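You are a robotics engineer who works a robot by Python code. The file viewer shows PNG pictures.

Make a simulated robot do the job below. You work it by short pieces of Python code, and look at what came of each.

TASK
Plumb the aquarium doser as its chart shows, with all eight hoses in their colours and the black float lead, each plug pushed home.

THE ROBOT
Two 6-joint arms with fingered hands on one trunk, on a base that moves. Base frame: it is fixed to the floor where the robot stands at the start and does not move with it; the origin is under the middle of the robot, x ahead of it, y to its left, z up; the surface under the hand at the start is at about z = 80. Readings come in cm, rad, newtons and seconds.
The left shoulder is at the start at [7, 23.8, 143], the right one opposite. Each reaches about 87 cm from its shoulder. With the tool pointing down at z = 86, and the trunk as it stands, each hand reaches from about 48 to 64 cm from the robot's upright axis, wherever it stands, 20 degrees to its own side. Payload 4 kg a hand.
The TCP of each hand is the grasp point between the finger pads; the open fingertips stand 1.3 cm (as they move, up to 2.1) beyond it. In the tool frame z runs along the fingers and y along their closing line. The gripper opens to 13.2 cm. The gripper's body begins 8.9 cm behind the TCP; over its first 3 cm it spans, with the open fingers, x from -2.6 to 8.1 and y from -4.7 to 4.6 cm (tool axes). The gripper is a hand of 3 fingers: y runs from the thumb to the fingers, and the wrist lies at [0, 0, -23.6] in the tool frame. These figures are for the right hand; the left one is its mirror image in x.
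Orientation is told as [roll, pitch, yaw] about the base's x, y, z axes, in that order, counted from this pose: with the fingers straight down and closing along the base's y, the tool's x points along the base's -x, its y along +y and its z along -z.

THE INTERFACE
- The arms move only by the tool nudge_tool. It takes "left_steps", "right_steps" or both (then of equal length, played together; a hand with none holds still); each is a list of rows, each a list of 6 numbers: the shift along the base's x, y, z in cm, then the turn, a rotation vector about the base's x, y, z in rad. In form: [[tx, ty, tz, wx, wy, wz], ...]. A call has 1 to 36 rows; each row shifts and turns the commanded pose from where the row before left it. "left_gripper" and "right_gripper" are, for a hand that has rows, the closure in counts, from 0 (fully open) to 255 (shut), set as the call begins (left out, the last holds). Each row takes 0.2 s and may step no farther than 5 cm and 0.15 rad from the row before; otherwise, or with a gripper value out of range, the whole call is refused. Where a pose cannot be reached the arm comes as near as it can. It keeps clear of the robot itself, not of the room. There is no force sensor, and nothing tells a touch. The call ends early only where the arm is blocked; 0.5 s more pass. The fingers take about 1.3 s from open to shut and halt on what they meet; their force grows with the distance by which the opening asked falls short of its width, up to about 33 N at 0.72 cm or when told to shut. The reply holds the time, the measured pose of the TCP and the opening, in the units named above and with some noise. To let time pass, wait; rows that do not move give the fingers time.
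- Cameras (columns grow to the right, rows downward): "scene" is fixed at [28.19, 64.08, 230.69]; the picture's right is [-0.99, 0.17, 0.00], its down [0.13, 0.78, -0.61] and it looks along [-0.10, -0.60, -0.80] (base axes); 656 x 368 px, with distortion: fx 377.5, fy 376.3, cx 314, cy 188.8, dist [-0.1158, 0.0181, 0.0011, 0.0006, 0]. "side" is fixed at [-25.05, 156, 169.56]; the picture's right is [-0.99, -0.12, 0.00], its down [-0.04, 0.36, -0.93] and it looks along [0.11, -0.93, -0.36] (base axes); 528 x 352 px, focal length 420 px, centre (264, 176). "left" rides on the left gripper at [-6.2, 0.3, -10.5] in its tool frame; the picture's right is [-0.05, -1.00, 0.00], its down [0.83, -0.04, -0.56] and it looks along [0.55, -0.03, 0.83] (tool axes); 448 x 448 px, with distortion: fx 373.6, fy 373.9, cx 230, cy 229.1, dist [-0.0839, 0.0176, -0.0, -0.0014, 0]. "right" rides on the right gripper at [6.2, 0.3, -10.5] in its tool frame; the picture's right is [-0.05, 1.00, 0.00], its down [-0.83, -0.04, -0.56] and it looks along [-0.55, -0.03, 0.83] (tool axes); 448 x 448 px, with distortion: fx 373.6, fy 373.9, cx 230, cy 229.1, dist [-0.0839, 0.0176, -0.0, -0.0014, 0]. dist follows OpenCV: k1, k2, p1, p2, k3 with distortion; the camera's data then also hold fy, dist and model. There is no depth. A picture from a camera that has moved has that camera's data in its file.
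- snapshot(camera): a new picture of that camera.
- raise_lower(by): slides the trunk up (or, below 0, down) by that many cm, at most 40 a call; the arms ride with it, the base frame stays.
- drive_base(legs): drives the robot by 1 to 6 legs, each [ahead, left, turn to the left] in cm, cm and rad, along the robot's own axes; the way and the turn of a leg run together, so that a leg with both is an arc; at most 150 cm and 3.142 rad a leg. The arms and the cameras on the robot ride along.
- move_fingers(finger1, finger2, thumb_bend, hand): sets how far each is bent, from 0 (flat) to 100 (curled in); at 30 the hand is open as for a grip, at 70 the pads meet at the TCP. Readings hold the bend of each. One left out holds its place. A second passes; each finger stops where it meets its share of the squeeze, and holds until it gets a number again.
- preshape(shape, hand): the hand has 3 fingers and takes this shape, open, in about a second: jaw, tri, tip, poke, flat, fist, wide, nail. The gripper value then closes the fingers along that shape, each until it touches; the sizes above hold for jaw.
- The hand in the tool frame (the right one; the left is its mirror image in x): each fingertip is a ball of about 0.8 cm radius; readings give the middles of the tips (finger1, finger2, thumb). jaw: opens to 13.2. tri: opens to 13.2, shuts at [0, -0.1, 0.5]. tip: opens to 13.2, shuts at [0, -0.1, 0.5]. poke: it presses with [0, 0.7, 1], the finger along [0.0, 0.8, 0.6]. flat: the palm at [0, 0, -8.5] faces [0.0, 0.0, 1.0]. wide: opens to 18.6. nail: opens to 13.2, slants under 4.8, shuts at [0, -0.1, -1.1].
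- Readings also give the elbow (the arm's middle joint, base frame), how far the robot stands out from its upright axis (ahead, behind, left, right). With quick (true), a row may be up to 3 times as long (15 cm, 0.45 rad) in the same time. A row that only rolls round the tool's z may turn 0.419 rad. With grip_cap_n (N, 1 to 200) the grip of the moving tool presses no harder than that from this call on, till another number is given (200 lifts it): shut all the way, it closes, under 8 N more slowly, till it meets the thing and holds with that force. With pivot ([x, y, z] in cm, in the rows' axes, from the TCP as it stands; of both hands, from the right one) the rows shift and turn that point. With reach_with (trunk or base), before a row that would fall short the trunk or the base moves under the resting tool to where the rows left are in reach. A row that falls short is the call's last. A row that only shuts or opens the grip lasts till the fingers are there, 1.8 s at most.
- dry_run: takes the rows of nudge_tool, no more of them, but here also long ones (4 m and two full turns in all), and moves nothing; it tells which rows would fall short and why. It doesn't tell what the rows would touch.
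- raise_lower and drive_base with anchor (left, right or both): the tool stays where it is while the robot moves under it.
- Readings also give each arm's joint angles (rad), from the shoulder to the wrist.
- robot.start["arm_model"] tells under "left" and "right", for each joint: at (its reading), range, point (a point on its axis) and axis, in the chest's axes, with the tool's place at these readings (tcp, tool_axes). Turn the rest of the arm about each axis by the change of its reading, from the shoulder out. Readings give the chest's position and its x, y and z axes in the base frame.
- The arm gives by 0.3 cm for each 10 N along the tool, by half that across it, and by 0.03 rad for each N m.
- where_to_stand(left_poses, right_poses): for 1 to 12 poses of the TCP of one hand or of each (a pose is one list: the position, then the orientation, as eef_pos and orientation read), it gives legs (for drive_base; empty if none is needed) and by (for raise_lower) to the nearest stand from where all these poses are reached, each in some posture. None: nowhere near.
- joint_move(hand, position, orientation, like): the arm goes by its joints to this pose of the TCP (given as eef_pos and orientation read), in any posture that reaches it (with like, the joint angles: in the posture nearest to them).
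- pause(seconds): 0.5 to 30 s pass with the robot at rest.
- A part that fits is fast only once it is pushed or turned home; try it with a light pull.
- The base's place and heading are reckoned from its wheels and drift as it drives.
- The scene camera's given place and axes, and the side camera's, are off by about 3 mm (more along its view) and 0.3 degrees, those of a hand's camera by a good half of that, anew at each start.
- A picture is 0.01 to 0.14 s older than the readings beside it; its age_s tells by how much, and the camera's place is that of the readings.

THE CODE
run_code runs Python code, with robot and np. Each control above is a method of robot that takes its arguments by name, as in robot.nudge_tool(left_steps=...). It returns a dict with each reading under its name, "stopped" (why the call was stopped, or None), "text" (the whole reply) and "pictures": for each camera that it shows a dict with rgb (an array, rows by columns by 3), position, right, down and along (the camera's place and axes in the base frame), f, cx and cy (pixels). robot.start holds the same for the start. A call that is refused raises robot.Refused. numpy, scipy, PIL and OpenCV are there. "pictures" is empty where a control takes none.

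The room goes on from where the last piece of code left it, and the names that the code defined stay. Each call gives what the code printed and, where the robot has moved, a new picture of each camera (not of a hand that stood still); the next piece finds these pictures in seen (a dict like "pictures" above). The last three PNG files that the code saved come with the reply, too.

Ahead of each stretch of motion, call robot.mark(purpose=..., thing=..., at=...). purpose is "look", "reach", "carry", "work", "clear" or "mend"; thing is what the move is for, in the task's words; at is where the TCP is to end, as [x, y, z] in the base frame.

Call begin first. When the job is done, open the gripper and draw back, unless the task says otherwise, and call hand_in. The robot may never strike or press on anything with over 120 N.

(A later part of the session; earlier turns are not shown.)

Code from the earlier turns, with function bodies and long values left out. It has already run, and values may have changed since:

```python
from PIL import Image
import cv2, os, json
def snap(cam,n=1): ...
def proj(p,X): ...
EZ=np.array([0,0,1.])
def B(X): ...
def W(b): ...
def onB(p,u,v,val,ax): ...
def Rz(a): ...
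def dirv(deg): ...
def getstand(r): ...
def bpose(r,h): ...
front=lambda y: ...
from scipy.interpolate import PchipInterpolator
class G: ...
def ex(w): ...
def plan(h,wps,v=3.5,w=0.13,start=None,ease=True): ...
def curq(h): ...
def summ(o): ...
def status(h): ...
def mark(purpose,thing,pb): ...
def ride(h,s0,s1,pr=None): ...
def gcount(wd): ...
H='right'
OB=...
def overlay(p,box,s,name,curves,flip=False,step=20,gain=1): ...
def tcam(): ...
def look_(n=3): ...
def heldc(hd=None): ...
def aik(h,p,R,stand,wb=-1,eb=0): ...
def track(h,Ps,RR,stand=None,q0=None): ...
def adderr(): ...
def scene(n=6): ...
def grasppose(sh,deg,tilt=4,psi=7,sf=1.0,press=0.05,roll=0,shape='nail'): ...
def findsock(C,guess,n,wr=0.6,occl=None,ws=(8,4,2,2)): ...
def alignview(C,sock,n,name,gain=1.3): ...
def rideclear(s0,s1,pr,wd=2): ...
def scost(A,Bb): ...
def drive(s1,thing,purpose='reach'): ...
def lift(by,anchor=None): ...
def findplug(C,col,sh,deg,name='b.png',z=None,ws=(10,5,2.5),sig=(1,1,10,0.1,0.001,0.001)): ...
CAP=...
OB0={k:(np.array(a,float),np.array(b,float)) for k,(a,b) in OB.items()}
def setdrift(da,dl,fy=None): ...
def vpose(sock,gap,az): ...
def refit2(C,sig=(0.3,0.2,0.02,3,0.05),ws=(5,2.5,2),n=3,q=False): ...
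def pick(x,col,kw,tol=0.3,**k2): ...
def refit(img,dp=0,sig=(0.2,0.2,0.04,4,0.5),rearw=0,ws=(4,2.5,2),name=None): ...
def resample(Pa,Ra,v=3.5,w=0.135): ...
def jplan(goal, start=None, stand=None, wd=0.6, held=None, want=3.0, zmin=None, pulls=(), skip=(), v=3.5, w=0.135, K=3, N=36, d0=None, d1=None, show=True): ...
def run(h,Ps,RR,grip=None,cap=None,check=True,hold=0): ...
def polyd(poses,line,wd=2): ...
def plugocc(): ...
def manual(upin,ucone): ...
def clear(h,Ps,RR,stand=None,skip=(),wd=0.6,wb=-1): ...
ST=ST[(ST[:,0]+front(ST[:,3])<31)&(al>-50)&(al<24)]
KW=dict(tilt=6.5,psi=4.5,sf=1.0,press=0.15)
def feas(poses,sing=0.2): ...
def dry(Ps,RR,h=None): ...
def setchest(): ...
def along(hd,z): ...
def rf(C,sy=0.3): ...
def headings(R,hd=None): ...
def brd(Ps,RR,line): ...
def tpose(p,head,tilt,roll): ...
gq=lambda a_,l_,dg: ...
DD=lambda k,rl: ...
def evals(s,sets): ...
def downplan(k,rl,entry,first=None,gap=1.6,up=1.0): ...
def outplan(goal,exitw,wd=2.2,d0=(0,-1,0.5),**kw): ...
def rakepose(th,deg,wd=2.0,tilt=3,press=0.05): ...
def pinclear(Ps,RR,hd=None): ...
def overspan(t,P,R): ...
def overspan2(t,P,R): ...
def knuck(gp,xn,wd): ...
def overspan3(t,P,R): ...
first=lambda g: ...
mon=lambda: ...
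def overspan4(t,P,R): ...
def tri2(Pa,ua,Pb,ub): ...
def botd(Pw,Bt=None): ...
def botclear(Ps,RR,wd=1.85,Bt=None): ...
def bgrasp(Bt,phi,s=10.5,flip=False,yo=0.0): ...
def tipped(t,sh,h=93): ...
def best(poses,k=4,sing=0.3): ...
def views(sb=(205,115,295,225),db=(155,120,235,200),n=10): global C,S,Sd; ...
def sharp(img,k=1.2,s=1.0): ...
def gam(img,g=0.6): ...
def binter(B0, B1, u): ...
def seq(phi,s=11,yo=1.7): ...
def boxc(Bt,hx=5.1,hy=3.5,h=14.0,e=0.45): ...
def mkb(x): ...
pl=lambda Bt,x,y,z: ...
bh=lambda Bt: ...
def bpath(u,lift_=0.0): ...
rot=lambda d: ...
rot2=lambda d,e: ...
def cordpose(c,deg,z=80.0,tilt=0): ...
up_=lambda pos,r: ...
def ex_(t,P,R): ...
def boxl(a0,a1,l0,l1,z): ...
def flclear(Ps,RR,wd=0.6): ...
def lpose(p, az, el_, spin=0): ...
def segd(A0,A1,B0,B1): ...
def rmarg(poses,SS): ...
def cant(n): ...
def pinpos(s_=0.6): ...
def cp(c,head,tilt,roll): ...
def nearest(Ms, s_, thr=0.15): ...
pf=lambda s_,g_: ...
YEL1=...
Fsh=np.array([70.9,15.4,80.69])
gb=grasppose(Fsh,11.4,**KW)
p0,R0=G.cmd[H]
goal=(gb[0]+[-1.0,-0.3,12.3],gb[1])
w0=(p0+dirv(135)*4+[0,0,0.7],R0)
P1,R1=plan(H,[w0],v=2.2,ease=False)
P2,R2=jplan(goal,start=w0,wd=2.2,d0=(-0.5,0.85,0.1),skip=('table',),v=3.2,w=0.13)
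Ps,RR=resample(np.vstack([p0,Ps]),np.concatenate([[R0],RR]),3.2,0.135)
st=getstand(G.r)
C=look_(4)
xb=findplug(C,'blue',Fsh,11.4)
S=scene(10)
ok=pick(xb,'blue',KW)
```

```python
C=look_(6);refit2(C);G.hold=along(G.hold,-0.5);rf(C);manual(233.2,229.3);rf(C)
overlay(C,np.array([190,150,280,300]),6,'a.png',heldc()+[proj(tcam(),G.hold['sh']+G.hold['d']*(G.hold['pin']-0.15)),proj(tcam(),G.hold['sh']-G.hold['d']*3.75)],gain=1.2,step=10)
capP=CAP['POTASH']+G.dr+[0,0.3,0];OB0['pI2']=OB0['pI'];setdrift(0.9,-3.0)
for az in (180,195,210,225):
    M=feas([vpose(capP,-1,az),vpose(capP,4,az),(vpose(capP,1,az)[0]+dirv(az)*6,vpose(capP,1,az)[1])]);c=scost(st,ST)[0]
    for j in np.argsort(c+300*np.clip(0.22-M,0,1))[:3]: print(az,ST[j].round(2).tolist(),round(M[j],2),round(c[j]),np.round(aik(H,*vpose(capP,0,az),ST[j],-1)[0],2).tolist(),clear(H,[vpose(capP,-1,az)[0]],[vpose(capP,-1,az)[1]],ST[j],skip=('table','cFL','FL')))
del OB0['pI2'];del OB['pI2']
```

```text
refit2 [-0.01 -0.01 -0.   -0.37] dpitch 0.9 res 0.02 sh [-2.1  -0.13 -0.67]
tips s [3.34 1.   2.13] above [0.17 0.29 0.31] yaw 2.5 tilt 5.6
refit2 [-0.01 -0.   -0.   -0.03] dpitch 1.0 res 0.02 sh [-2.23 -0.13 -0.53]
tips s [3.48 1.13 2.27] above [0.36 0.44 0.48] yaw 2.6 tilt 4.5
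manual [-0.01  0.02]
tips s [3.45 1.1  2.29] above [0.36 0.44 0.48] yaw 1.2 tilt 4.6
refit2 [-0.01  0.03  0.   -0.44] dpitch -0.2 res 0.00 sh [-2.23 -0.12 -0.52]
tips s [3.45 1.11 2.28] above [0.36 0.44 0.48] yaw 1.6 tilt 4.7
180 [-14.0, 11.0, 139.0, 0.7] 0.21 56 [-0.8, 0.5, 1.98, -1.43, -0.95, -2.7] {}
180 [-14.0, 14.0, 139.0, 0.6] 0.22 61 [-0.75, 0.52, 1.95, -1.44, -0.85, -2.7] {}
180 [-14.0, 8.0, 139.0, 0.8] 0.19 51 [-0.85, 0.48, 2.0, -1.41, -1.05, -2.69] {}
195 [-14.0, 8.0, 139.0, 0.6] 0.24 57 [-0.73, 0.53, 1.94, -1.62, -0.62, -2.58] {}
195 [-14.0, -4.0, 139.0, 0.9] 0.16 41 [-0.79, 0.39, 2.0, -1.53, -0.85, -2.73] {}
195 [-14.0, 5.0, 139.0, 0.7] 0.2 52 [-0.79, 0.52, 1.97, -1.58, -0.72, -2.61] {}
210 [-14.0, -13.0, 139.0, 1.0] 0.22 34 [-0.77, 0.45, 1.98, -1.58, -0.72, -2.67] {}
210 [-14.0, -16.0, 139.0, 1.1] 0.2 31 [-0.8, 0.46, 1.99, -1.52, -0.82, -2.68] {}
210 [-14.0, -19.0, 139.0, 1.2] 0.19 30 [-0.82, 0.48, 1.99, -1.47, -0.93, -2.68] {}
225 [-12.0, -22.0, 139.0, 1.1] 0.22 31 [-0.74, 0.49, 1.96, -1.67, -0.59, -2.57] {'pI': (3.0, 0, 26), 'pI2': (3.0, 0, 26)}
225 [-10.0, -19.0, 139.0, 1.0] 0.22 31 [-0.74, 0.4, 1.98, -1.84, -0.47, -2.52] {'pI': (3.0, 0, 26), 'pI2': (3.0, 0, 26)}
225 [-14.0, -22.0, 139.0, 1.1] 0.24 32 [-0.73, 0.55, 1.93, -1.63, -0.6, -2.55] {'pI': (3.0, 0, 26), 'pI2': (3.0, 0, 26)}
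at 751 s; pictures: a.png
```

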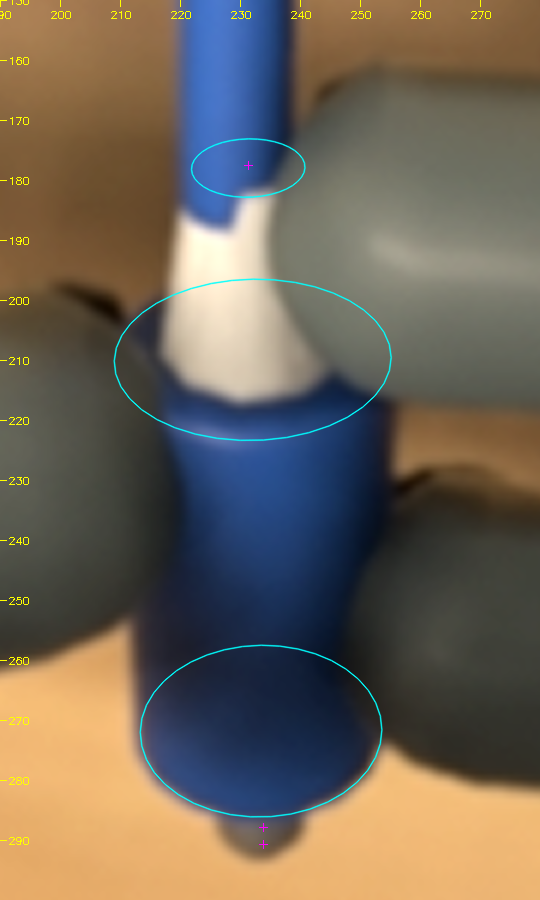

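```python
manual(233.2,229.5)
S=scene(6);overlay(S,np.array((380,120,560,368)),4,'a.png',[],step=20)
print([k for k in G.r.keys() if k not in('text','pictures')])
print(B(G.r['left elbow']) if 'left elbow' in G.r else None,bpose(G.r,'left')[0],curq('left'))
Lc=snap('left',2);print(Lc['position'],B(Lc['position']))
overlay(Lc,np.array([0,0,448,448]),1.5,'b.png',[],step=40);pass
```

```text
manual [-0.03  0.01]
tips s [3.45 1.1  2.29] above [0.36 0.44 0.48] yaw 1.2 tilt 4.7
['stopped', 't', 'left_eef_pos', 'left_orientation', 'left_gripper_width', 'left_shape', 'left_bend', 'left_fingertips', 'left_joint angles', 'left_elbow', 'right_eef_pos', 'right_orientation', 'right_gripper_width', 'right_shape', 'right_bend', 'right_fingertips', 'right_joint angles', 'right_elbow', "right joints allow a turn about the tool's z of", 'trunk travel left (down, up)', 'robot x, y, heading', 'stands out', 'chest position', 'chest axes']
None [-38.14  21.1   60.35] [-0.13  0.32  0.84  0.05 -0.68  0.55]
[-25.05  26.75  69.08] [-29.39  21.89  69.08]
at 751 s; pictures: a.png, b.png
```

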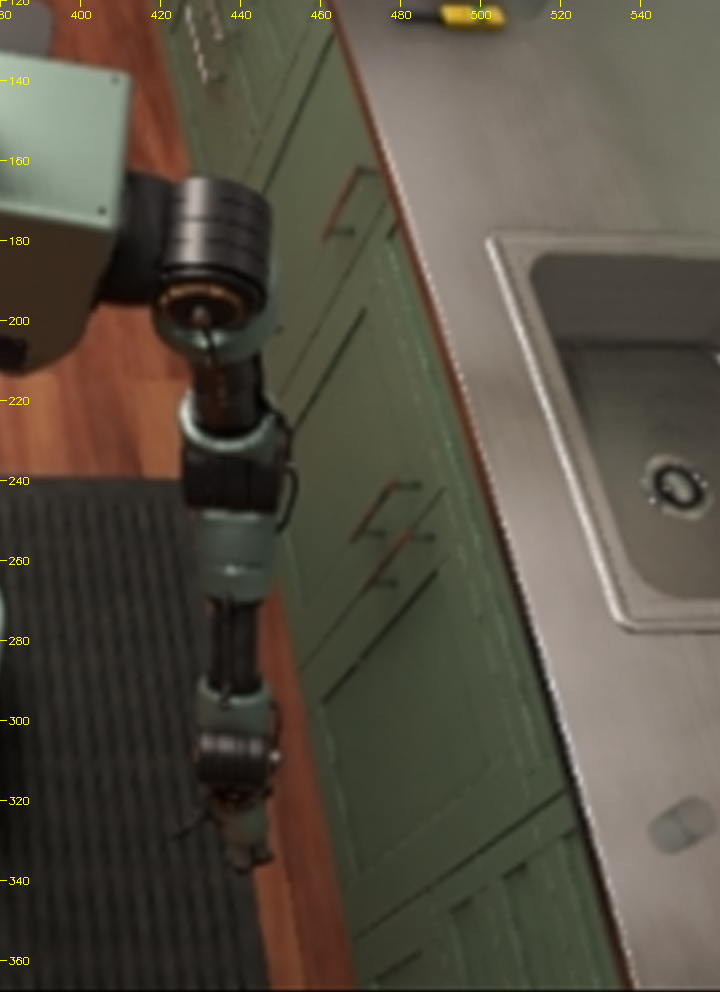

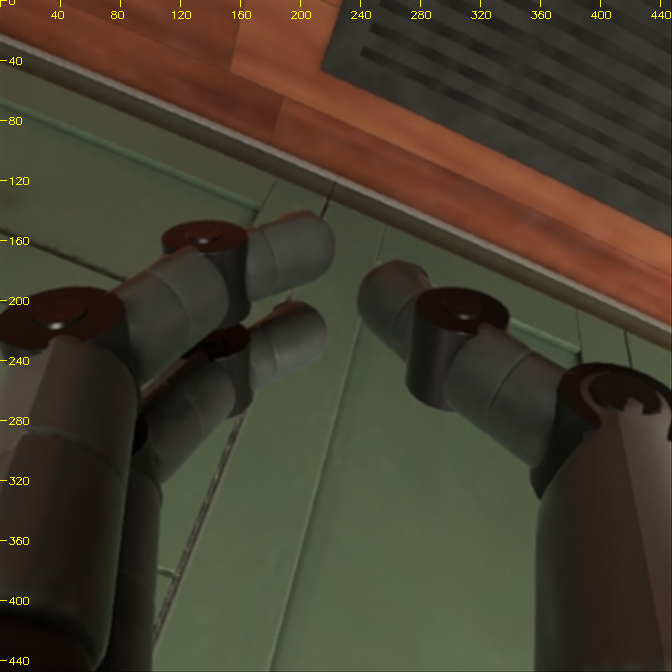

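```python
print('floor line',[np.round(onB(S,u,v,0,2)) for u,v in [(468,365),(450,270),(428,165)]],'left cam',[np.round(onB(Lc,u,v,0,2)) for u,v in [(0,22),(220,113),(448,215)]])
print('top edge z90',[np.round(onB(S,u,v,90,2)) for u,v in [(537,365),(500,240),(464,125)]])
print(G.r['stands out'],B(G.r['left_elbow']))
for s1 in ([-13,-18,137.4,1.08],[-14,-14,137.4,1.0],[-11,-19,137.4,1.0]):
    s1=np.array(s1,float)
    print(s1,'left hand',np.round(ride('left',st,s1,G.cmd['left'])[0]),'elbow',np.round(ride('left',st,s1,(B(G.r['left_elbow']),np.eye(3)))[0]),'base back',s1[0]-front(s1[3]))
    for az in (205,215):
        o=[aik(H,*pp_,s1,-1) for pp_ in (vpose(capP,-1,az),vpose(capP,4,az),(vpose(capP,1,az)[0]+dirv(az)*6,vpose(capP,1,az)[1]))]
        print('  ',az,[np.round(a[0],2).tolist() for a in o])
```

```text
floor line [array([-75.,  23.,   0.]), array([-75., -39.,   0.]), array([ -76., -131.,    0.])] left cam [array([-69.,  74.,   0.]), array([-72.,  26.,   0.]), array([-76., -32.,   0.])]
top edge z90 [array([-65.,  41.,  90.]), array([-65., -11.,  90.]), array([-66., -83.,  90.])]
[55.7, 24.3, 50.1, 61.9] [-31.24  -1.45 106.83]
[-13.   -18.   137.4    1.08] left hand [-42.  27.  60.] elbow [-40.   3. 107.] base back -40.94600639482162
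   205 [[-0.7, 0.29, 2.01, -1.52, -0.78, -2.86], [-0.75, 0.38, 2.19, -1.34, -0.86, -3.02], [-0.86, 0.14, 2.14, -1.69, -0.75, -2.82]]
   215 [[-0.78, 0.46, 2.0, -1.56, -0.72, -2.68], [-0.85, 0.61, 2.18, -1.35, -0.84, -2.82], [-0.96, 0.39, 2.14, -1.68, -0.76, -2.64]]
[-14.  -14.  137.4   1. ] left hand [-40.  33.  60.] elbow [-40.   9. 107.] base back -42.3448260694645
   205 [[-0.71, 0.35, 2.0, -1.52, -0.74, -2.81], [-0.77, 0.47, 2.18, -1.32, -0.84, -2.96], [-0.88, 0.24, 2.14, -1.67, -0.73, -2.77]]
   215 [[-0.79, 0.53, 1.99, -1.59, -0.68, -2.61], [-0.88, 0.71, 2.17, -1.36, -0.83, -2.74], [-0.98, 0.51, 2.13, -1.69, -0.76, -2.56]]
[-11.  -19.  137.4   1. ] left hand [-37.  28.  60.] elbow [-37.   4. 107.] base back -39.3448260694645
   205 [[-0.62, 0.1, 1.99, -1.64, -0.62, -2.93], [-0.66, 0.13, 2.17, -1.42, -0.64, 3.11], [-0.79, -0.06, 2.13, -1.86, -0.56, -2.84]]
   215 [[-0.68, 0.27, 2.0, -1.66, -0.54, -2.78], [-0.73, 0.36, 2.18, -1.39, -0.6, -3.02], [-0.87, 0.2, 2.14, -1.81, -0.55, -2.7]]
at 751 s; pictures: none, as the robot has not moved
```

```python
AZ=213
s1=np.array([-13.5,-15,143.4,1.05])
for pp_ in (vpose(capP,-1,AZ),vpose(capP,4,AZ),(vpose(capP,1,AZ)[0]+dirv(AZ)*6,vpose(capP,1,AZ)[1])): print(np.round(aik(H,*pp_,s1,-1)[0],2))
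w1=tpose((64,18.5,95),95,6,0)
Ps,RR=plan(H,[tpose((67.5,15.5,87.5),35,6,0),w1],v=3.0,w=0.125);print(summ(track(H,Ps,RR)),dry(Ps,RR))
stu=st+[0,0,6,0];pr=(w1[0]+[0,0,6],w1[1]);print(rideclear(stu,s1,pr,0.6));pa=ride(H,stu,s1,pr);print(pa[0])
goal=vpose(capP,2.5,AZ)
P2,R2=jplan(goal,start=pa,stand=s1,d1=(-0.5,-0.5,-0.5),skip=('table',),v=3.0,w=0.12)
print(np.round([aik(H,p,R,s1,-1)[0] for p,R in zip(P2,R2)][::2],2))
print('hose exit',np.round([-(R@G.hold['d']) for R in R2][::2],1).tolist())
```

```text
[-0.7   0.36  1.77 -1.84 -0.69 -2.42]
[-0.79  0.46  1.97 -1.61 -0.73 -2.61]
[-0.88  0.31  1.91 -1.92 -0.73 -2.4 ]
rows 13 minmargin 0.34@12 maxstep 0.11 endq [ 0.36  0.7   1.35  0.7  -1.66 -2.08] elbowz 113 True
({}, 'base front 26.4', 'left hand', array([-41.51,  30.72,  66.3 ]))
[ 56.93   4.22 100.98]
rows 23 minmargin 0.27@14 maxstep 0.12 endq [-0.77  0.43  1.91 -1.68 -0.71 -2.56] elbowz 114 {'cFL': (3.0, 13, 9)} rot 149 of 147 
   [[57, 4, 101], [57, 4, 100], [57, 3, 101], [57, 3, 101], [56, 2, 101], [55, 1, 101], [53, 0, 102], [51, -1, 103], [49, -2, 103], [47, -4, 103], [46, -5, 103], [45, -6, 102]]
[[ 0.34  0.69  1.39  0.65 -1.66 -2.11]
 [ 0.27  0.65  1.51  0.47 -1.65 -2.22]
 [ 0.19  0.61  1.62  0.28 -1.61 -2.33]
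 [ 0.09  0.57  1.73  0.09 -1.55 -2.45]
 [-0.02  0.53  1.83 -0.11 -1.46 -2.56]
 [-0.14  0.48  1.91 -0.32 -1.35 -2.66]
 [-0.28  0.43  1.97 -0.55 -1.2  -2.71]
 [-0.41  0.38  2.01 -0.79 -1.04 -2.73]
 [-0.54  0.35  2.02 -1.04 -0.89 -2.71]
 [-0.64  0.36  2.   -1.28 -0.79 -2.67]
 [-0.72  0.39  1.96 -1.51 -0.74 -2.61]
 [-0.77  0.43  1.91 -1.68 -0.71 -2.56]]
hose exit [[-0.1, -1.0, -0.0], [0.0, -1.0, 0.1], [0.2, -1.0, 0.1], [0.3, -0.9, 0.3], [0.3, -0.9, 0.4], [0.4, -0.8, 0.5], [0.4, -0.7, 0.6], [0.3, -0.6, 0.8], [0.3, -0.4, 0.9], [0.2, -0.3, 0.9], [0.1, -0.1, 1.0], [-0.0, -0.0, 1.0]]
at 751 s; pictures: scene, side
```

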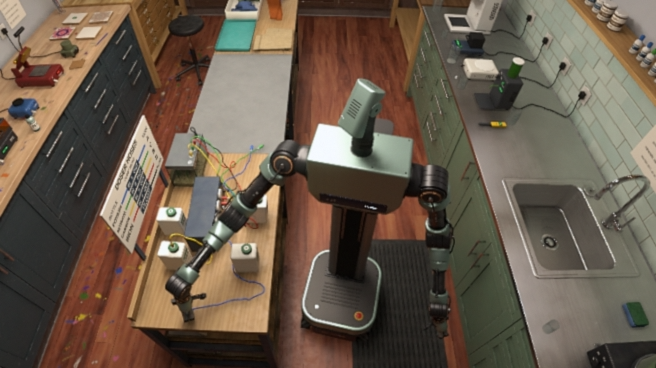

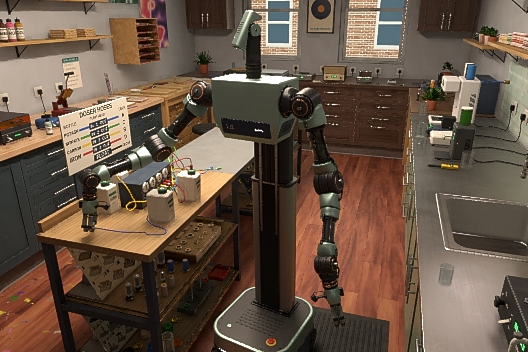

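```python
mark('carry','blue hose plug to POTASH',vpose(capP,-1,AZ)[0])
run(H,Ps,RR);status(H)
lift(6)
drive(s1,'blue hose plug to POTASH',None);print(setchest());st=getstand(G.r)
views((170,215,300,325),(90,130,210,250))
Image.fromarray(cv2.resize(C['rgb'],(896,896),interpolation=cv2.INTER_CUBIC)).save('c.png')
```

```text
t=754.8 right [64.34 18.28 95.09] err [ 0.34 -0.22  0.09] [-0.009, -0.005, -0.002] w 0.47 q [ 0.35  0.72  1.35  0.71 -1.67 -2.08] tips [[1.16, 0.92, -1.16], [-1.19, 1.09, -1.05], [0.04, -1.22, -1.19]]
t=756.1 right [ 64.27  18.3  101.04] err [ 0.27 -0.2   0.04] [-0.009, -0.005, -0.002] w 0.47 q [ 0.35  0.72  1.35  0.71 -1.67 -2.08] tips [[1.16, 0.92, -1.16], [-1.19, 1.09, -1.05], [0.04, -1.22, -1.19]]
[  0.02 -16.65 143.46   1.29]
stand [-14.04 -14.89 143.56   1.06] t 758.1 hand [ 56.78   4.6  101.04]
[  1.41  -1.22 143.63]
at 758 s; pictures: scene, right, left, side, a.png, b.png, c.png
```

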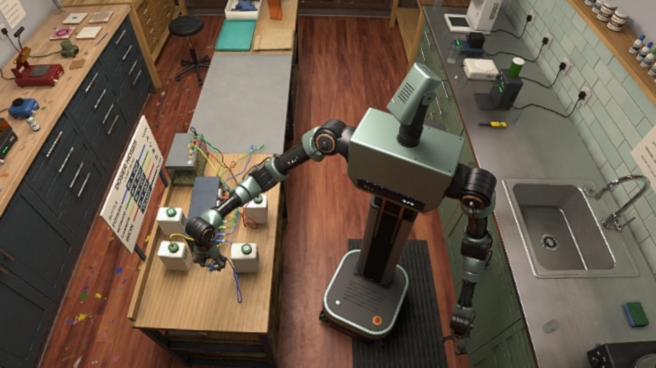

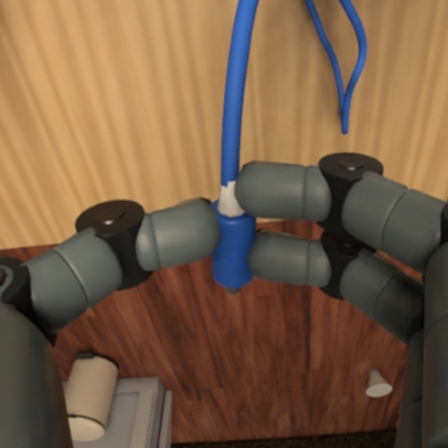

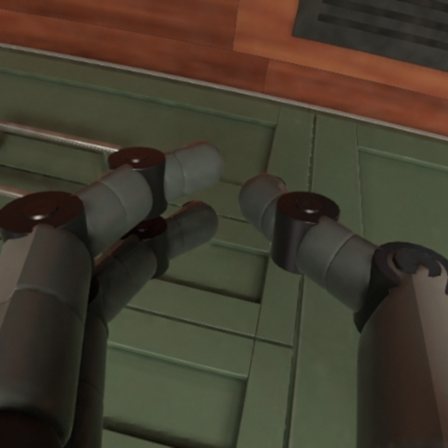

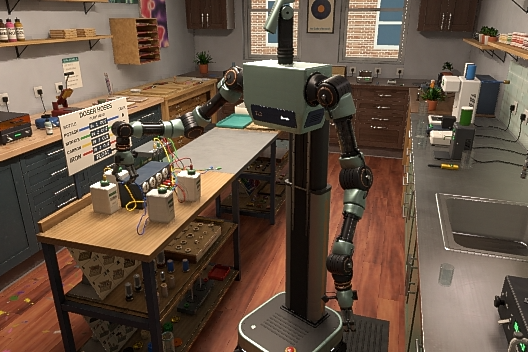

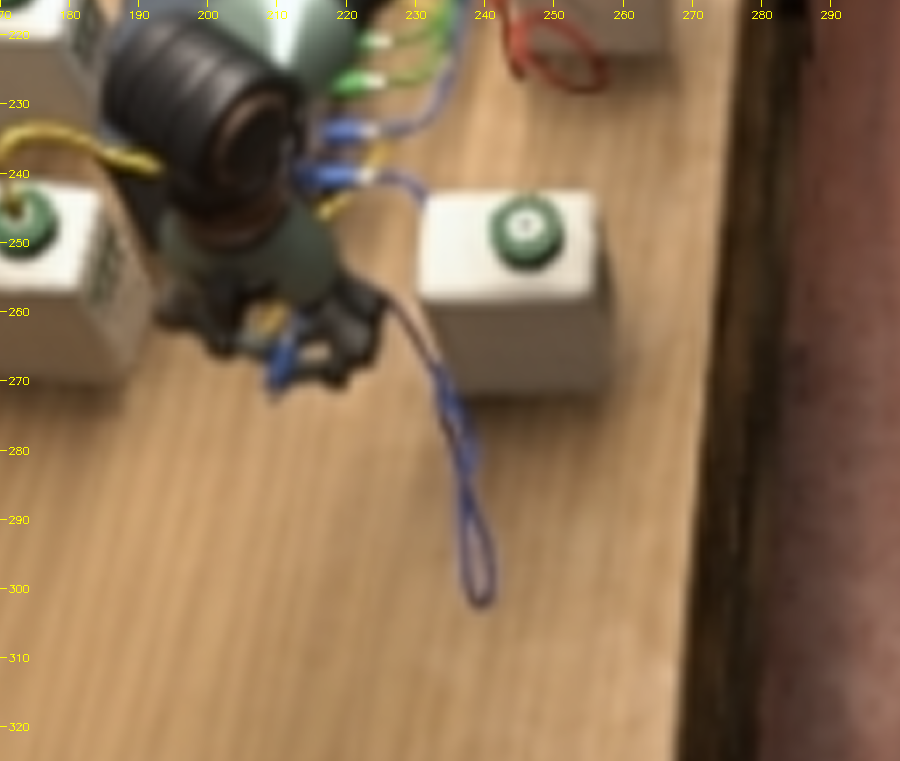

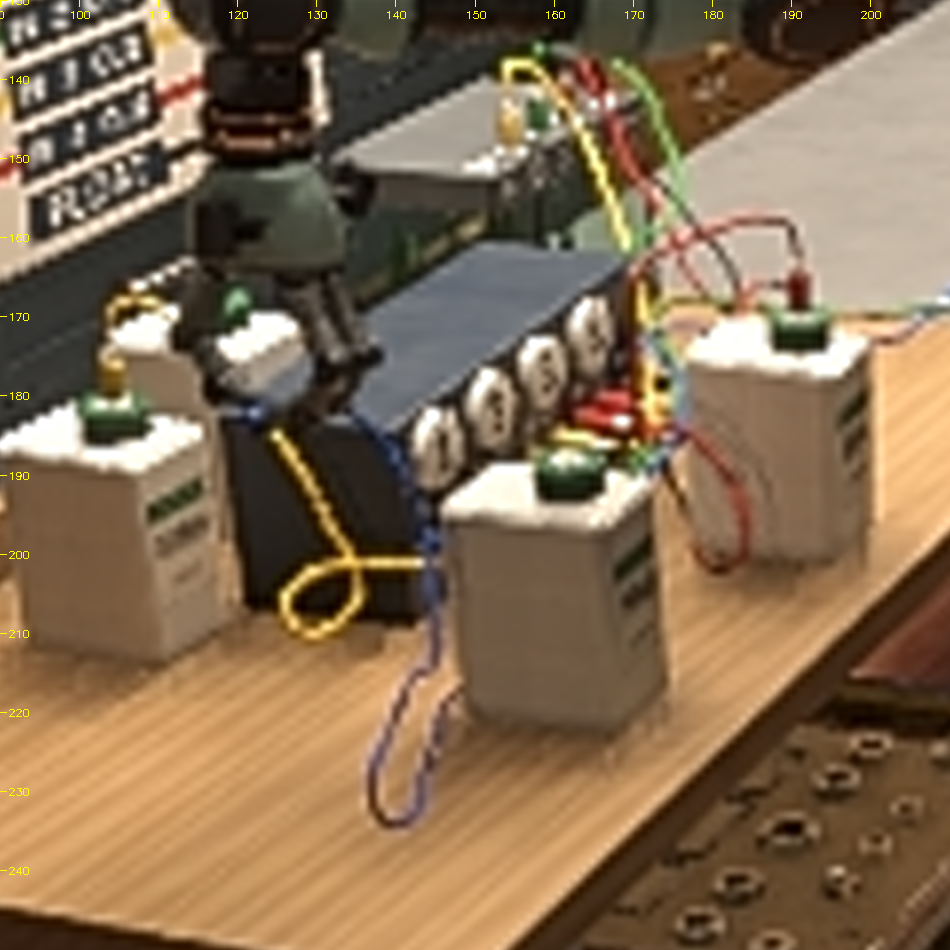

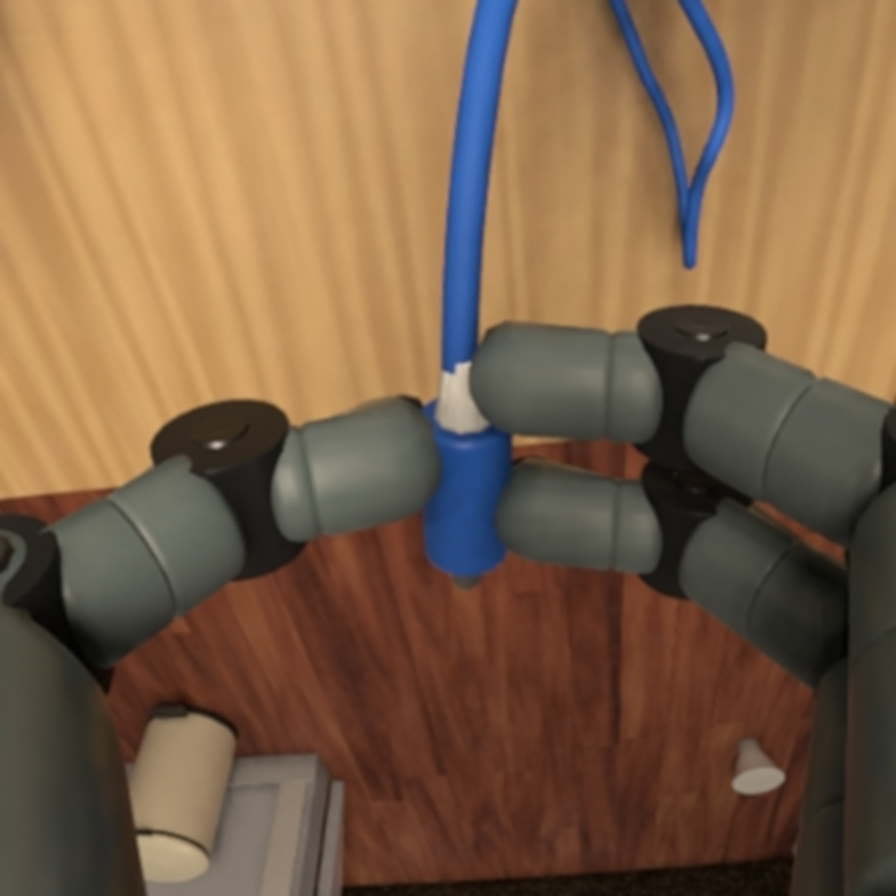

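```python
G.errs=[np.zeros(3)]
goal=vpose(capP+[-0.5,0.8,0],3.2,AZ)
P2,R2=jplan(goal,d1=(0.3,-0.7,-0.5),skip=('table',),v=3.0,w=0.12,show=False)
p0,R0=G.cmd[H];n=len(P2);u=np.arange(1,n+1)/n
Pn=PchipInterpolator([0,0.25,0.5,0.75,1],np.array([p0,[51.5,7,101.3],[45.5,6,102.3],[42.5,0.5,104],goal[0]]))(u)
# yaw a little earlier
Rn=np.array([Rz(np.radians(14)*np.sin(np.pi*min(1,t*1.3))**2)@R for t,R in zip(u,R2)])
o=track(H,Pn,Rn);print(summ(o),dry(Pn,Rn),clear(H,Pn,Rn,skip=('table',)))
print(np.round([a[0] for a in o][::2],2));print('exit',np.round([-(R@G.hold['d']) for R in Rn][::2],1).tolist())
```

```text
right hand would fall short: row 13, 14, 15, 16 (row 13: joint 6 at its end (1 is at the shoulder); short by 1.1 cm and 0.105 rad; another posture of the arm reaches the last pose; with reach_with the robot looks for a place from which the rows are in reach)
right fingertips at the last pose, as now bent (base frame): [[42.3, -14.5, 104.1], [42.2, -14.8, 101.7], [41.3, -12.7, 102.8]]
rows 23 minmargin -0.06@13 maxstep 0.13 endq [-0.81  0.48  1.94 -1.64 -0.76 -2.54] elbowz 112 False {}
[[ 0.32  0.71  1.41  0.67 -1.68 -2.1 ]
 [ 0.28  0.61  1.55  0.43 -1.73 -2.26]
 [ 0.2   0.52  1.71  0.21 -1.71 -2.46]
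 [ 0.07  0.45  1.86  0.01 -1.64 -2.66]
 [-0.06  0.35  1.99 -0.21 -1.52 -2.85]
 [-0.18  0.21  2.07 -0.46 -1.37 -2.99]
 [-0.29  0.08  2.09 -0.71 -1.18 -3.06]
 [-0.42  0.02  2.12 -0.94 -1.01 -3.06]
 [-0.54  0.05  2.12 -1.11 -0.88 -3.01]
 [-0.65  0.17  2.09 -1.28 -0.78 -2.9 ]
 [-0.75  0.33  2.03 -1.48 -0.74 -2.72]
 [-0.81  0.48  1.94 -1.64 -0.76 -2.54]]
exit [[-0.1, -1.0, 0.0], [0.1, -1.0, 0.1], [0.3, -0.9, 0.2], [0.5, -0.8, 0.3], [0.5, -0.7, 0.4], [0.5, -0.6, 0.6], [0.5, -0.6, 0.7], [0.4, -0.5, 0.8], [0.3, -0.4, 0.9], [0.2, -0.2, 1.0], [0.1, -0.1, 1.0], [-0.0, -0.0, 1.0]]
at 758 s; pictures: scene, side
```

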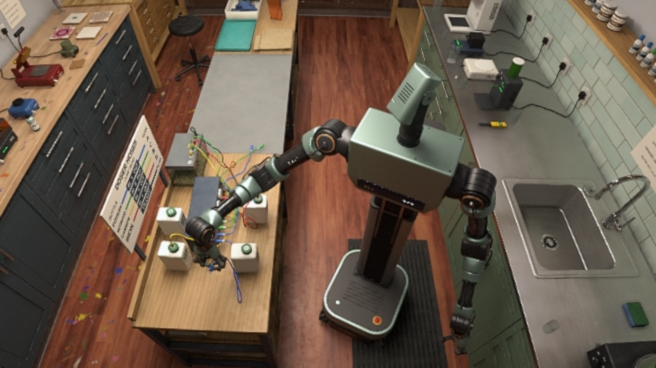

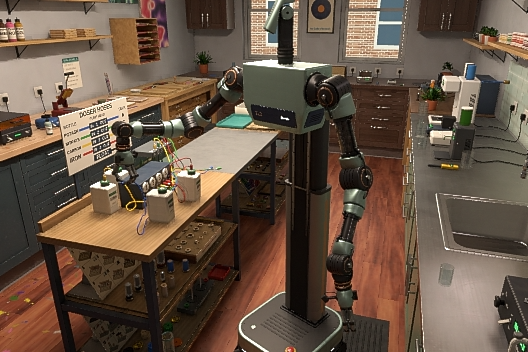

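```python
Pn=PchipInterpolator([0,0.25,0.5,0.75,1],np.array([p0,[51.5,7,101.3],[46,5.5,102.0],[43.0,0.0,103.4],goal[0]]))(u)
Rn=np.array([Rz(np.radians(13)*np.sin(np.pi*min(1,t*1.65))**2)@R for t,R in zip(u,R2)])
o=track(H,Pn,Rn);ok=dry(Pn,Rn);print(summ(o),ok,clear(H,Pn,Rn,skip=('table',)))
if ok and min(a[1] for a in o)>0.05:
    run(H,Pn[:14],Rn[:14]);status(H)
    views((190,205,320,315),(100,130,220,250))
```

```text
rows 23 minmargin -0.01@14 maxstep 0.15 endq [-0.81  0.48  1.94 -1.64 -0.76 -2.54] elbowz 111 True {}
at 758 s; pictures: scene, side
```

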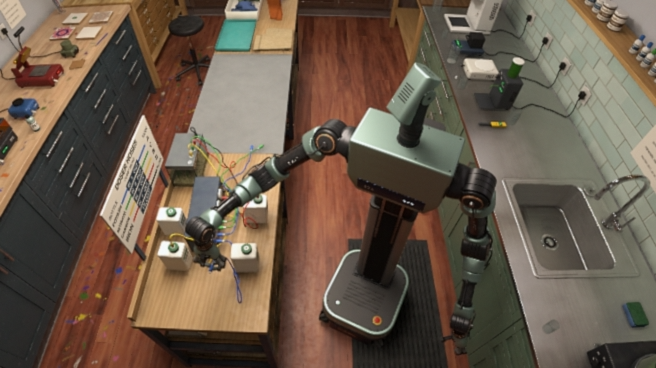

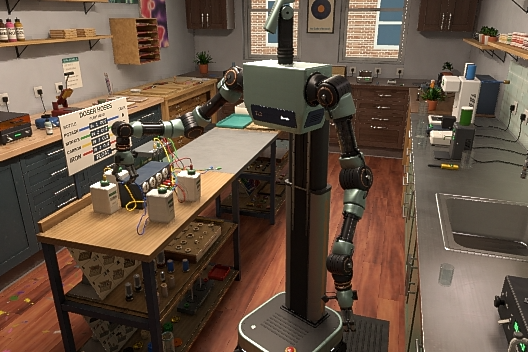

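```python
q5=np.array([a[0][5] for a in o]);ex_=np.clip(-2.85-q5,0,None)
for sg in (1,-1):
    Rt=np.array([R@ex(np.array([0,0,sg*e_])) for R,e_ in zip(Rn,ex_)]);o2=track(H,Pn,Rt)
    if min(a[1] for a in o2)>0.1: break
ok=dry(Pn,Rt);print(summ(o2),ok,clear(H,Pn,Rt,skip=('table',)))
if ok and min(a[1] for a in o2)>0.05:
    Rn=Rt;run(H,Pn[:14],Rn[:14]);status(H)
    views((190,205,320,315),(100,130,220,250))
```

```text
rows 23 minmargin 0.15@9 maxstep 0.15 endq [-0.81  0.48  1.94 -1.64 -0.76 -2.54] elbowz 111 True {}
t=762.1 right [ 44.21   3.31 102.92] err [-0.04 -0.22  0.23] [-0.002, 0.003, 0.01] w 0.46 q [-0.32  0.03  2.07 -0.87 -1.15 -2.86] tips [[1.2, 0.77, -1.18], [-1.19, 1.09, -1.05], [0.04, -1.22, -1.19]]
at 762 s; pictures: scene, right, side, a.png, b.png
```

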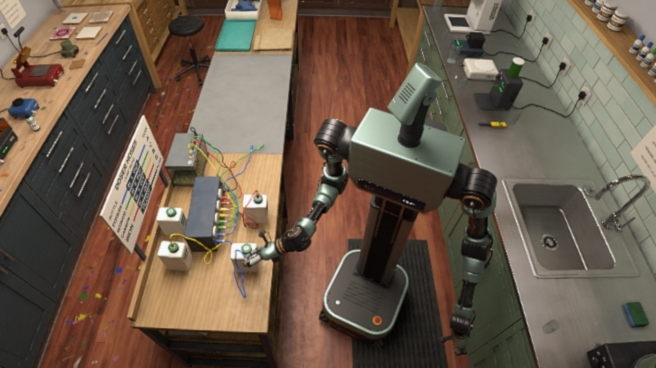

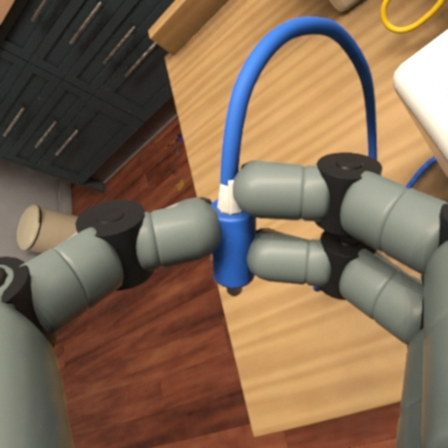

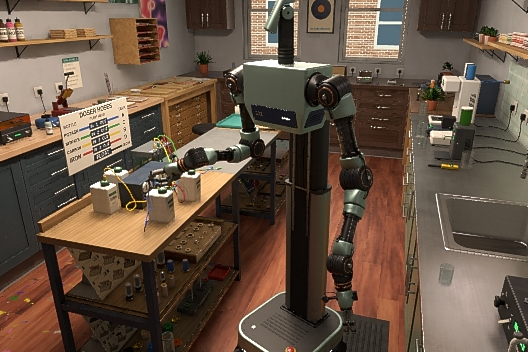

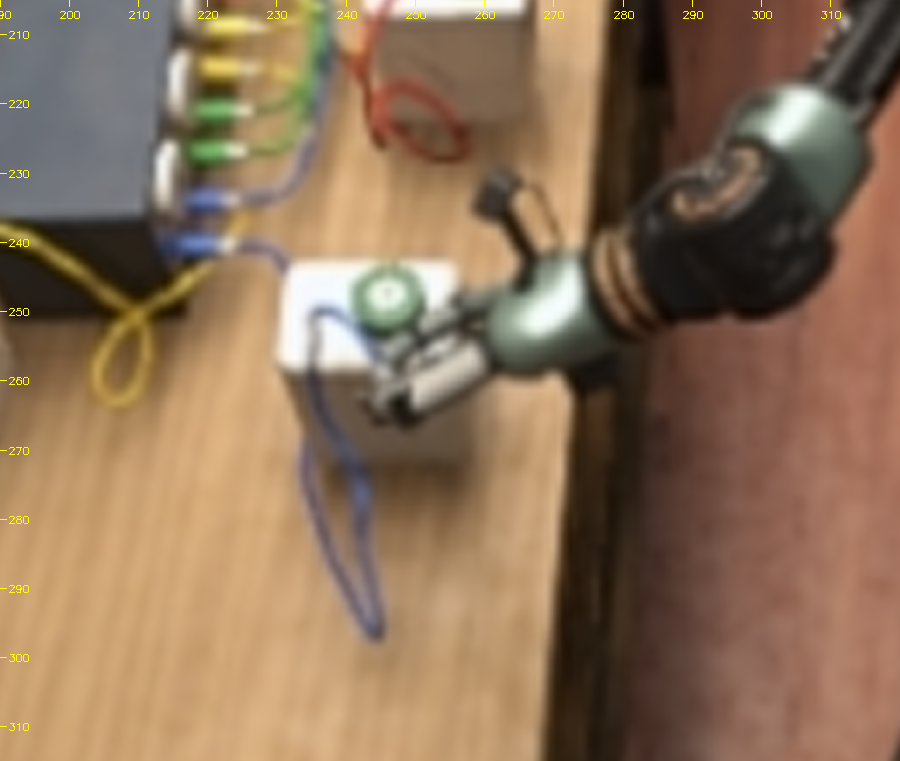

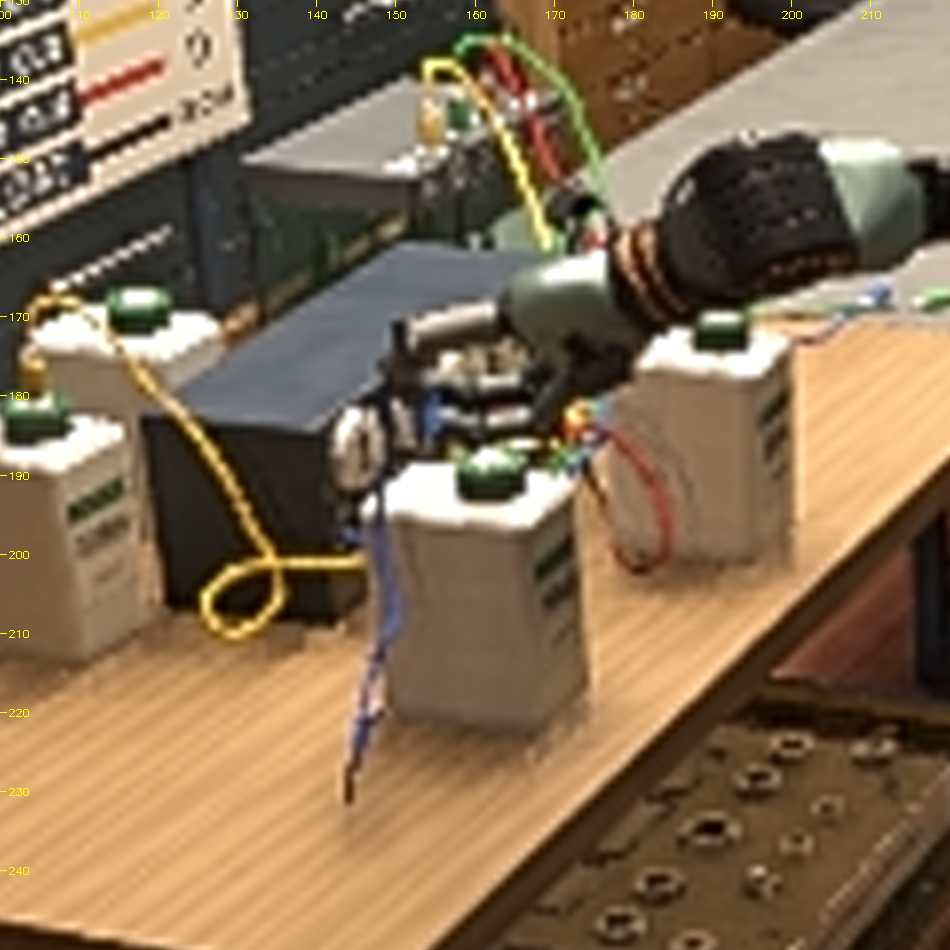

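```python
cn=onB(C,396,76,92.9,2);print(cn,OB['FL'])
run(H,Pn[14:],Rn[14:]);status(H);adderr()
views((190,205,320,315),(100,130,220,250));C=look_(8)
overlay(C,np.array([0,0,448,448]),2,'c.png',[proj(C,W(capP))]);pass
```

```text
[51.9  -3.39 92.9 ] (array([41.1, -9.9, 80. ]), array([51.05, -2.9 , 93.5 ]))
t=764.4 right [ 44.6   -5.67 102.82] err [ 0.05 -0.38  0.14] [-0.007, 0.005, 0.006] w 0.45 q [-0.82  0.49  1.96 -1.61 -0.76 -2.56] tips [[1.2, 0.83, -1.04], [-1.19, 1.09, -1.05], [0.04, -1.22, -1.19]]
at 764 s; pictures: scene, right, side, a.png, b.png, c.png
```

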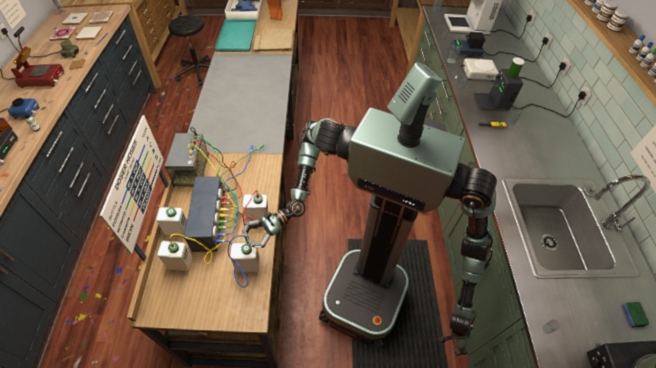

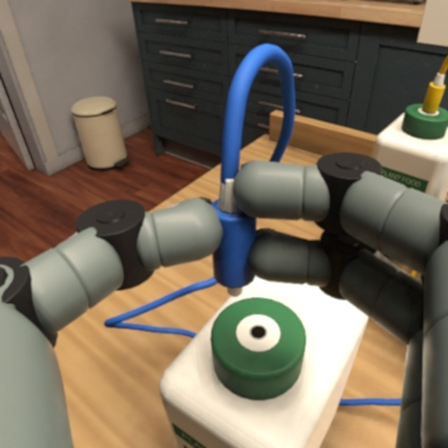

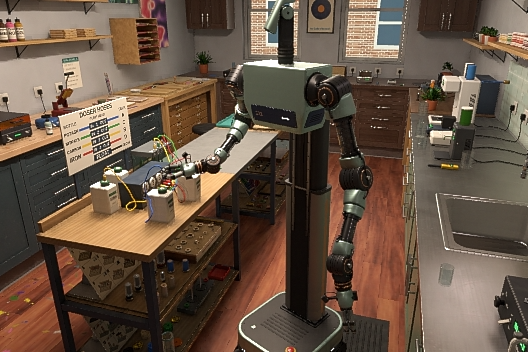

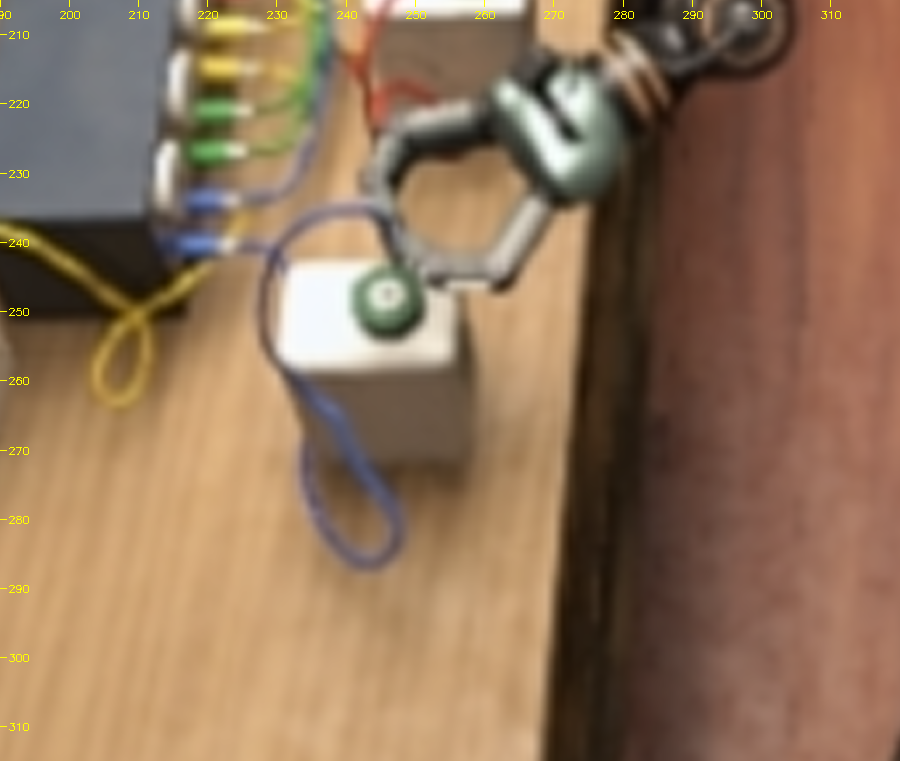

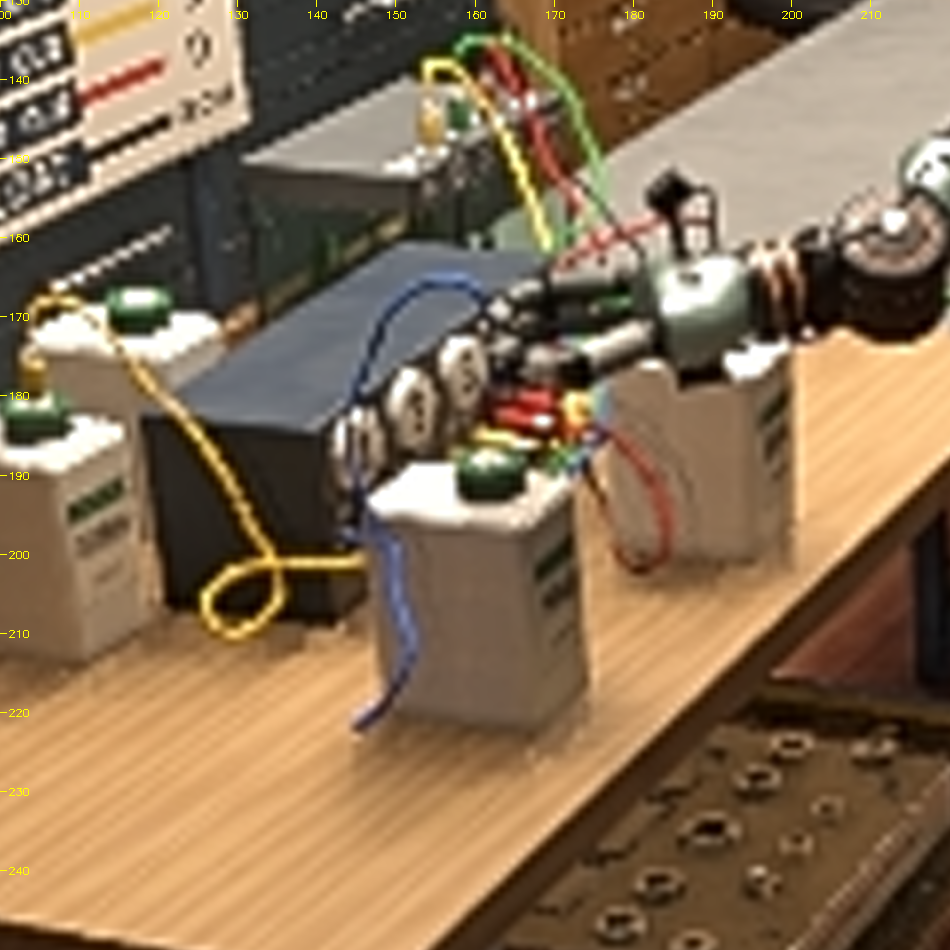

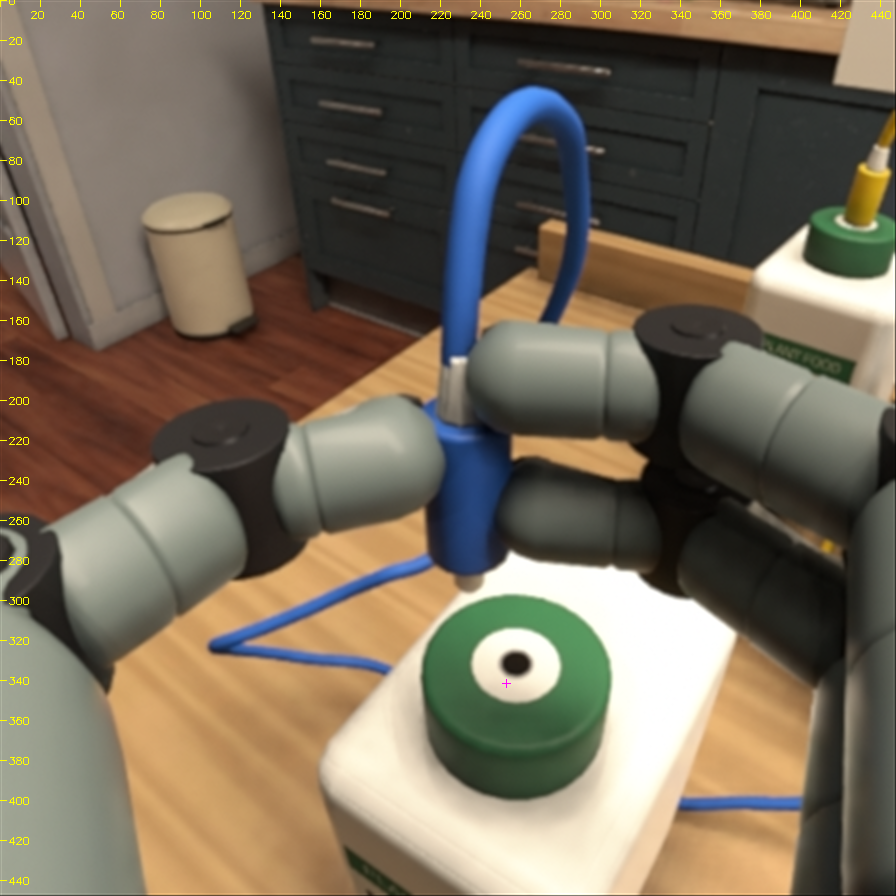

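```python
refit2(C,sig=(0.3,0.2,0.02,3,0.05));
s,E=findsock(C,onB(C,258,332,96.27,2),EZ,wr=0.5,occl=plugocc(),ws=(8,4,2,2))
overlay(C,np.array([190,150,280,305]),6,'a.png',heldc()+[proj(tcam(),G.hold['sh']+G.hold['d']*(G.hold['pin']-0.15)),proj(tcam(),G.hold['sh']-G.hold['d']*3.75)],gain=1.2,step=10);pass
```

```text
refit2 [-0.03  0.04 -0.   -1.02] dpitch 6.9 res -0.00 sh [-2.21 -0.1  -0.7 ]
tips s [3.43 1.05 2.18] above [0.47 0.39 0.56] yaw 2.2 tilt -2.1
ring [44.95 -6.31 96.27  0.98] by radius [44.96 -6.31 96.26] res 0.09 n 48
at 764 s; pictures: a.png
```

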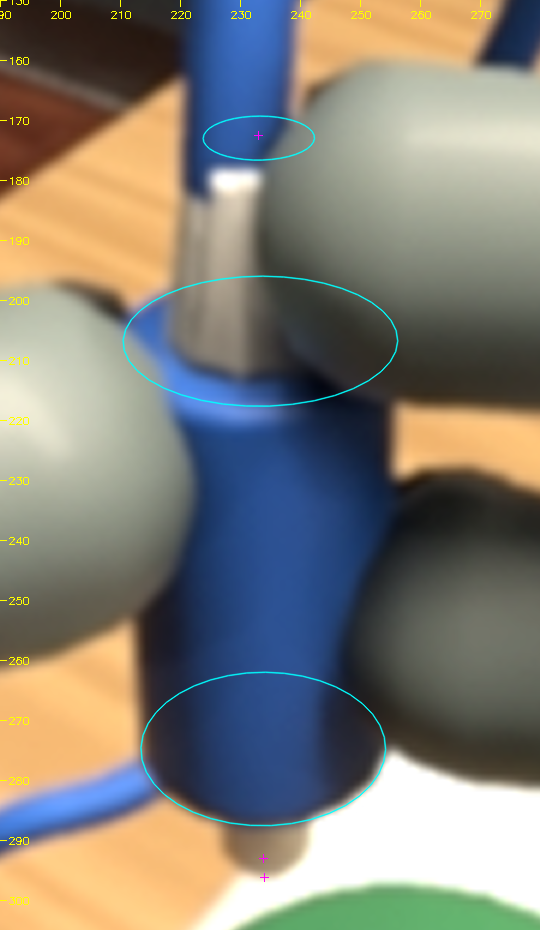

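```python
refit(C,dp=-2.9,sig=(0.3,0.1,0.02,0.3,0.05),ws=(4,2));manual(234.0,230.0)
sock=s.copy();pf=lambda s_,g_: vpose(s_,g_,AZ)
g=pf(sock,0.5);Ps,RR=plan(H,[(pf(sock,1.6)[0],g[1]),g],v=1.1,w=0.06);print(summ(track(H,Ps,RR)),clear(H,Ps,RR,skip=('table','cFL')))
run(H,Ps,RR);status(H);adderr()
C=look_(8);s,E=findsock(C,sock,EZ,wr=0.7,occl=plugocc(),ws=(12,6,3,2));alignview(C,s,EZ,'b.png')
```

```text
refit [ 0.04 -0.   -0.    0.08 -0.   -0.01] rms 0.19 n 22 sh [-2.25 -0.11 -0.63] d [-1.   -0.04  0.01]
manual [-0.01  0.02]
tips s [3.47 1.08 2.27] above [0.37 0.41 0.52] yaw 1.1 tilt 0.8
rows 4 minmargin 0.36@0 maxstep 0.10 endq [-0.73  0.42  1.76 -1.89 -0.78 -2.32] elbowz 120 {}
t=765.8 right [ 45.49  -6.02 100.01] err [-0.03 -0.19  0.08] [-0.008, 0.011, 0.004] w 0.45 q [-0.74  0.43  1.77 -1.86 -0.77 -2.33] tips [[1.2, 0.83, -1.04], [-1.19, 1.09, -1.05], [0.04, -1.22, -1.19]]
ring [44.97 -6.34 96.26  0.98] by radius [44.98 -6.33 96.25] res 0.11 n 40
gap 0.52 miss [-0.04  0.02  0.  ]
at 766 s; pictures: scene, right, side, b.png
```

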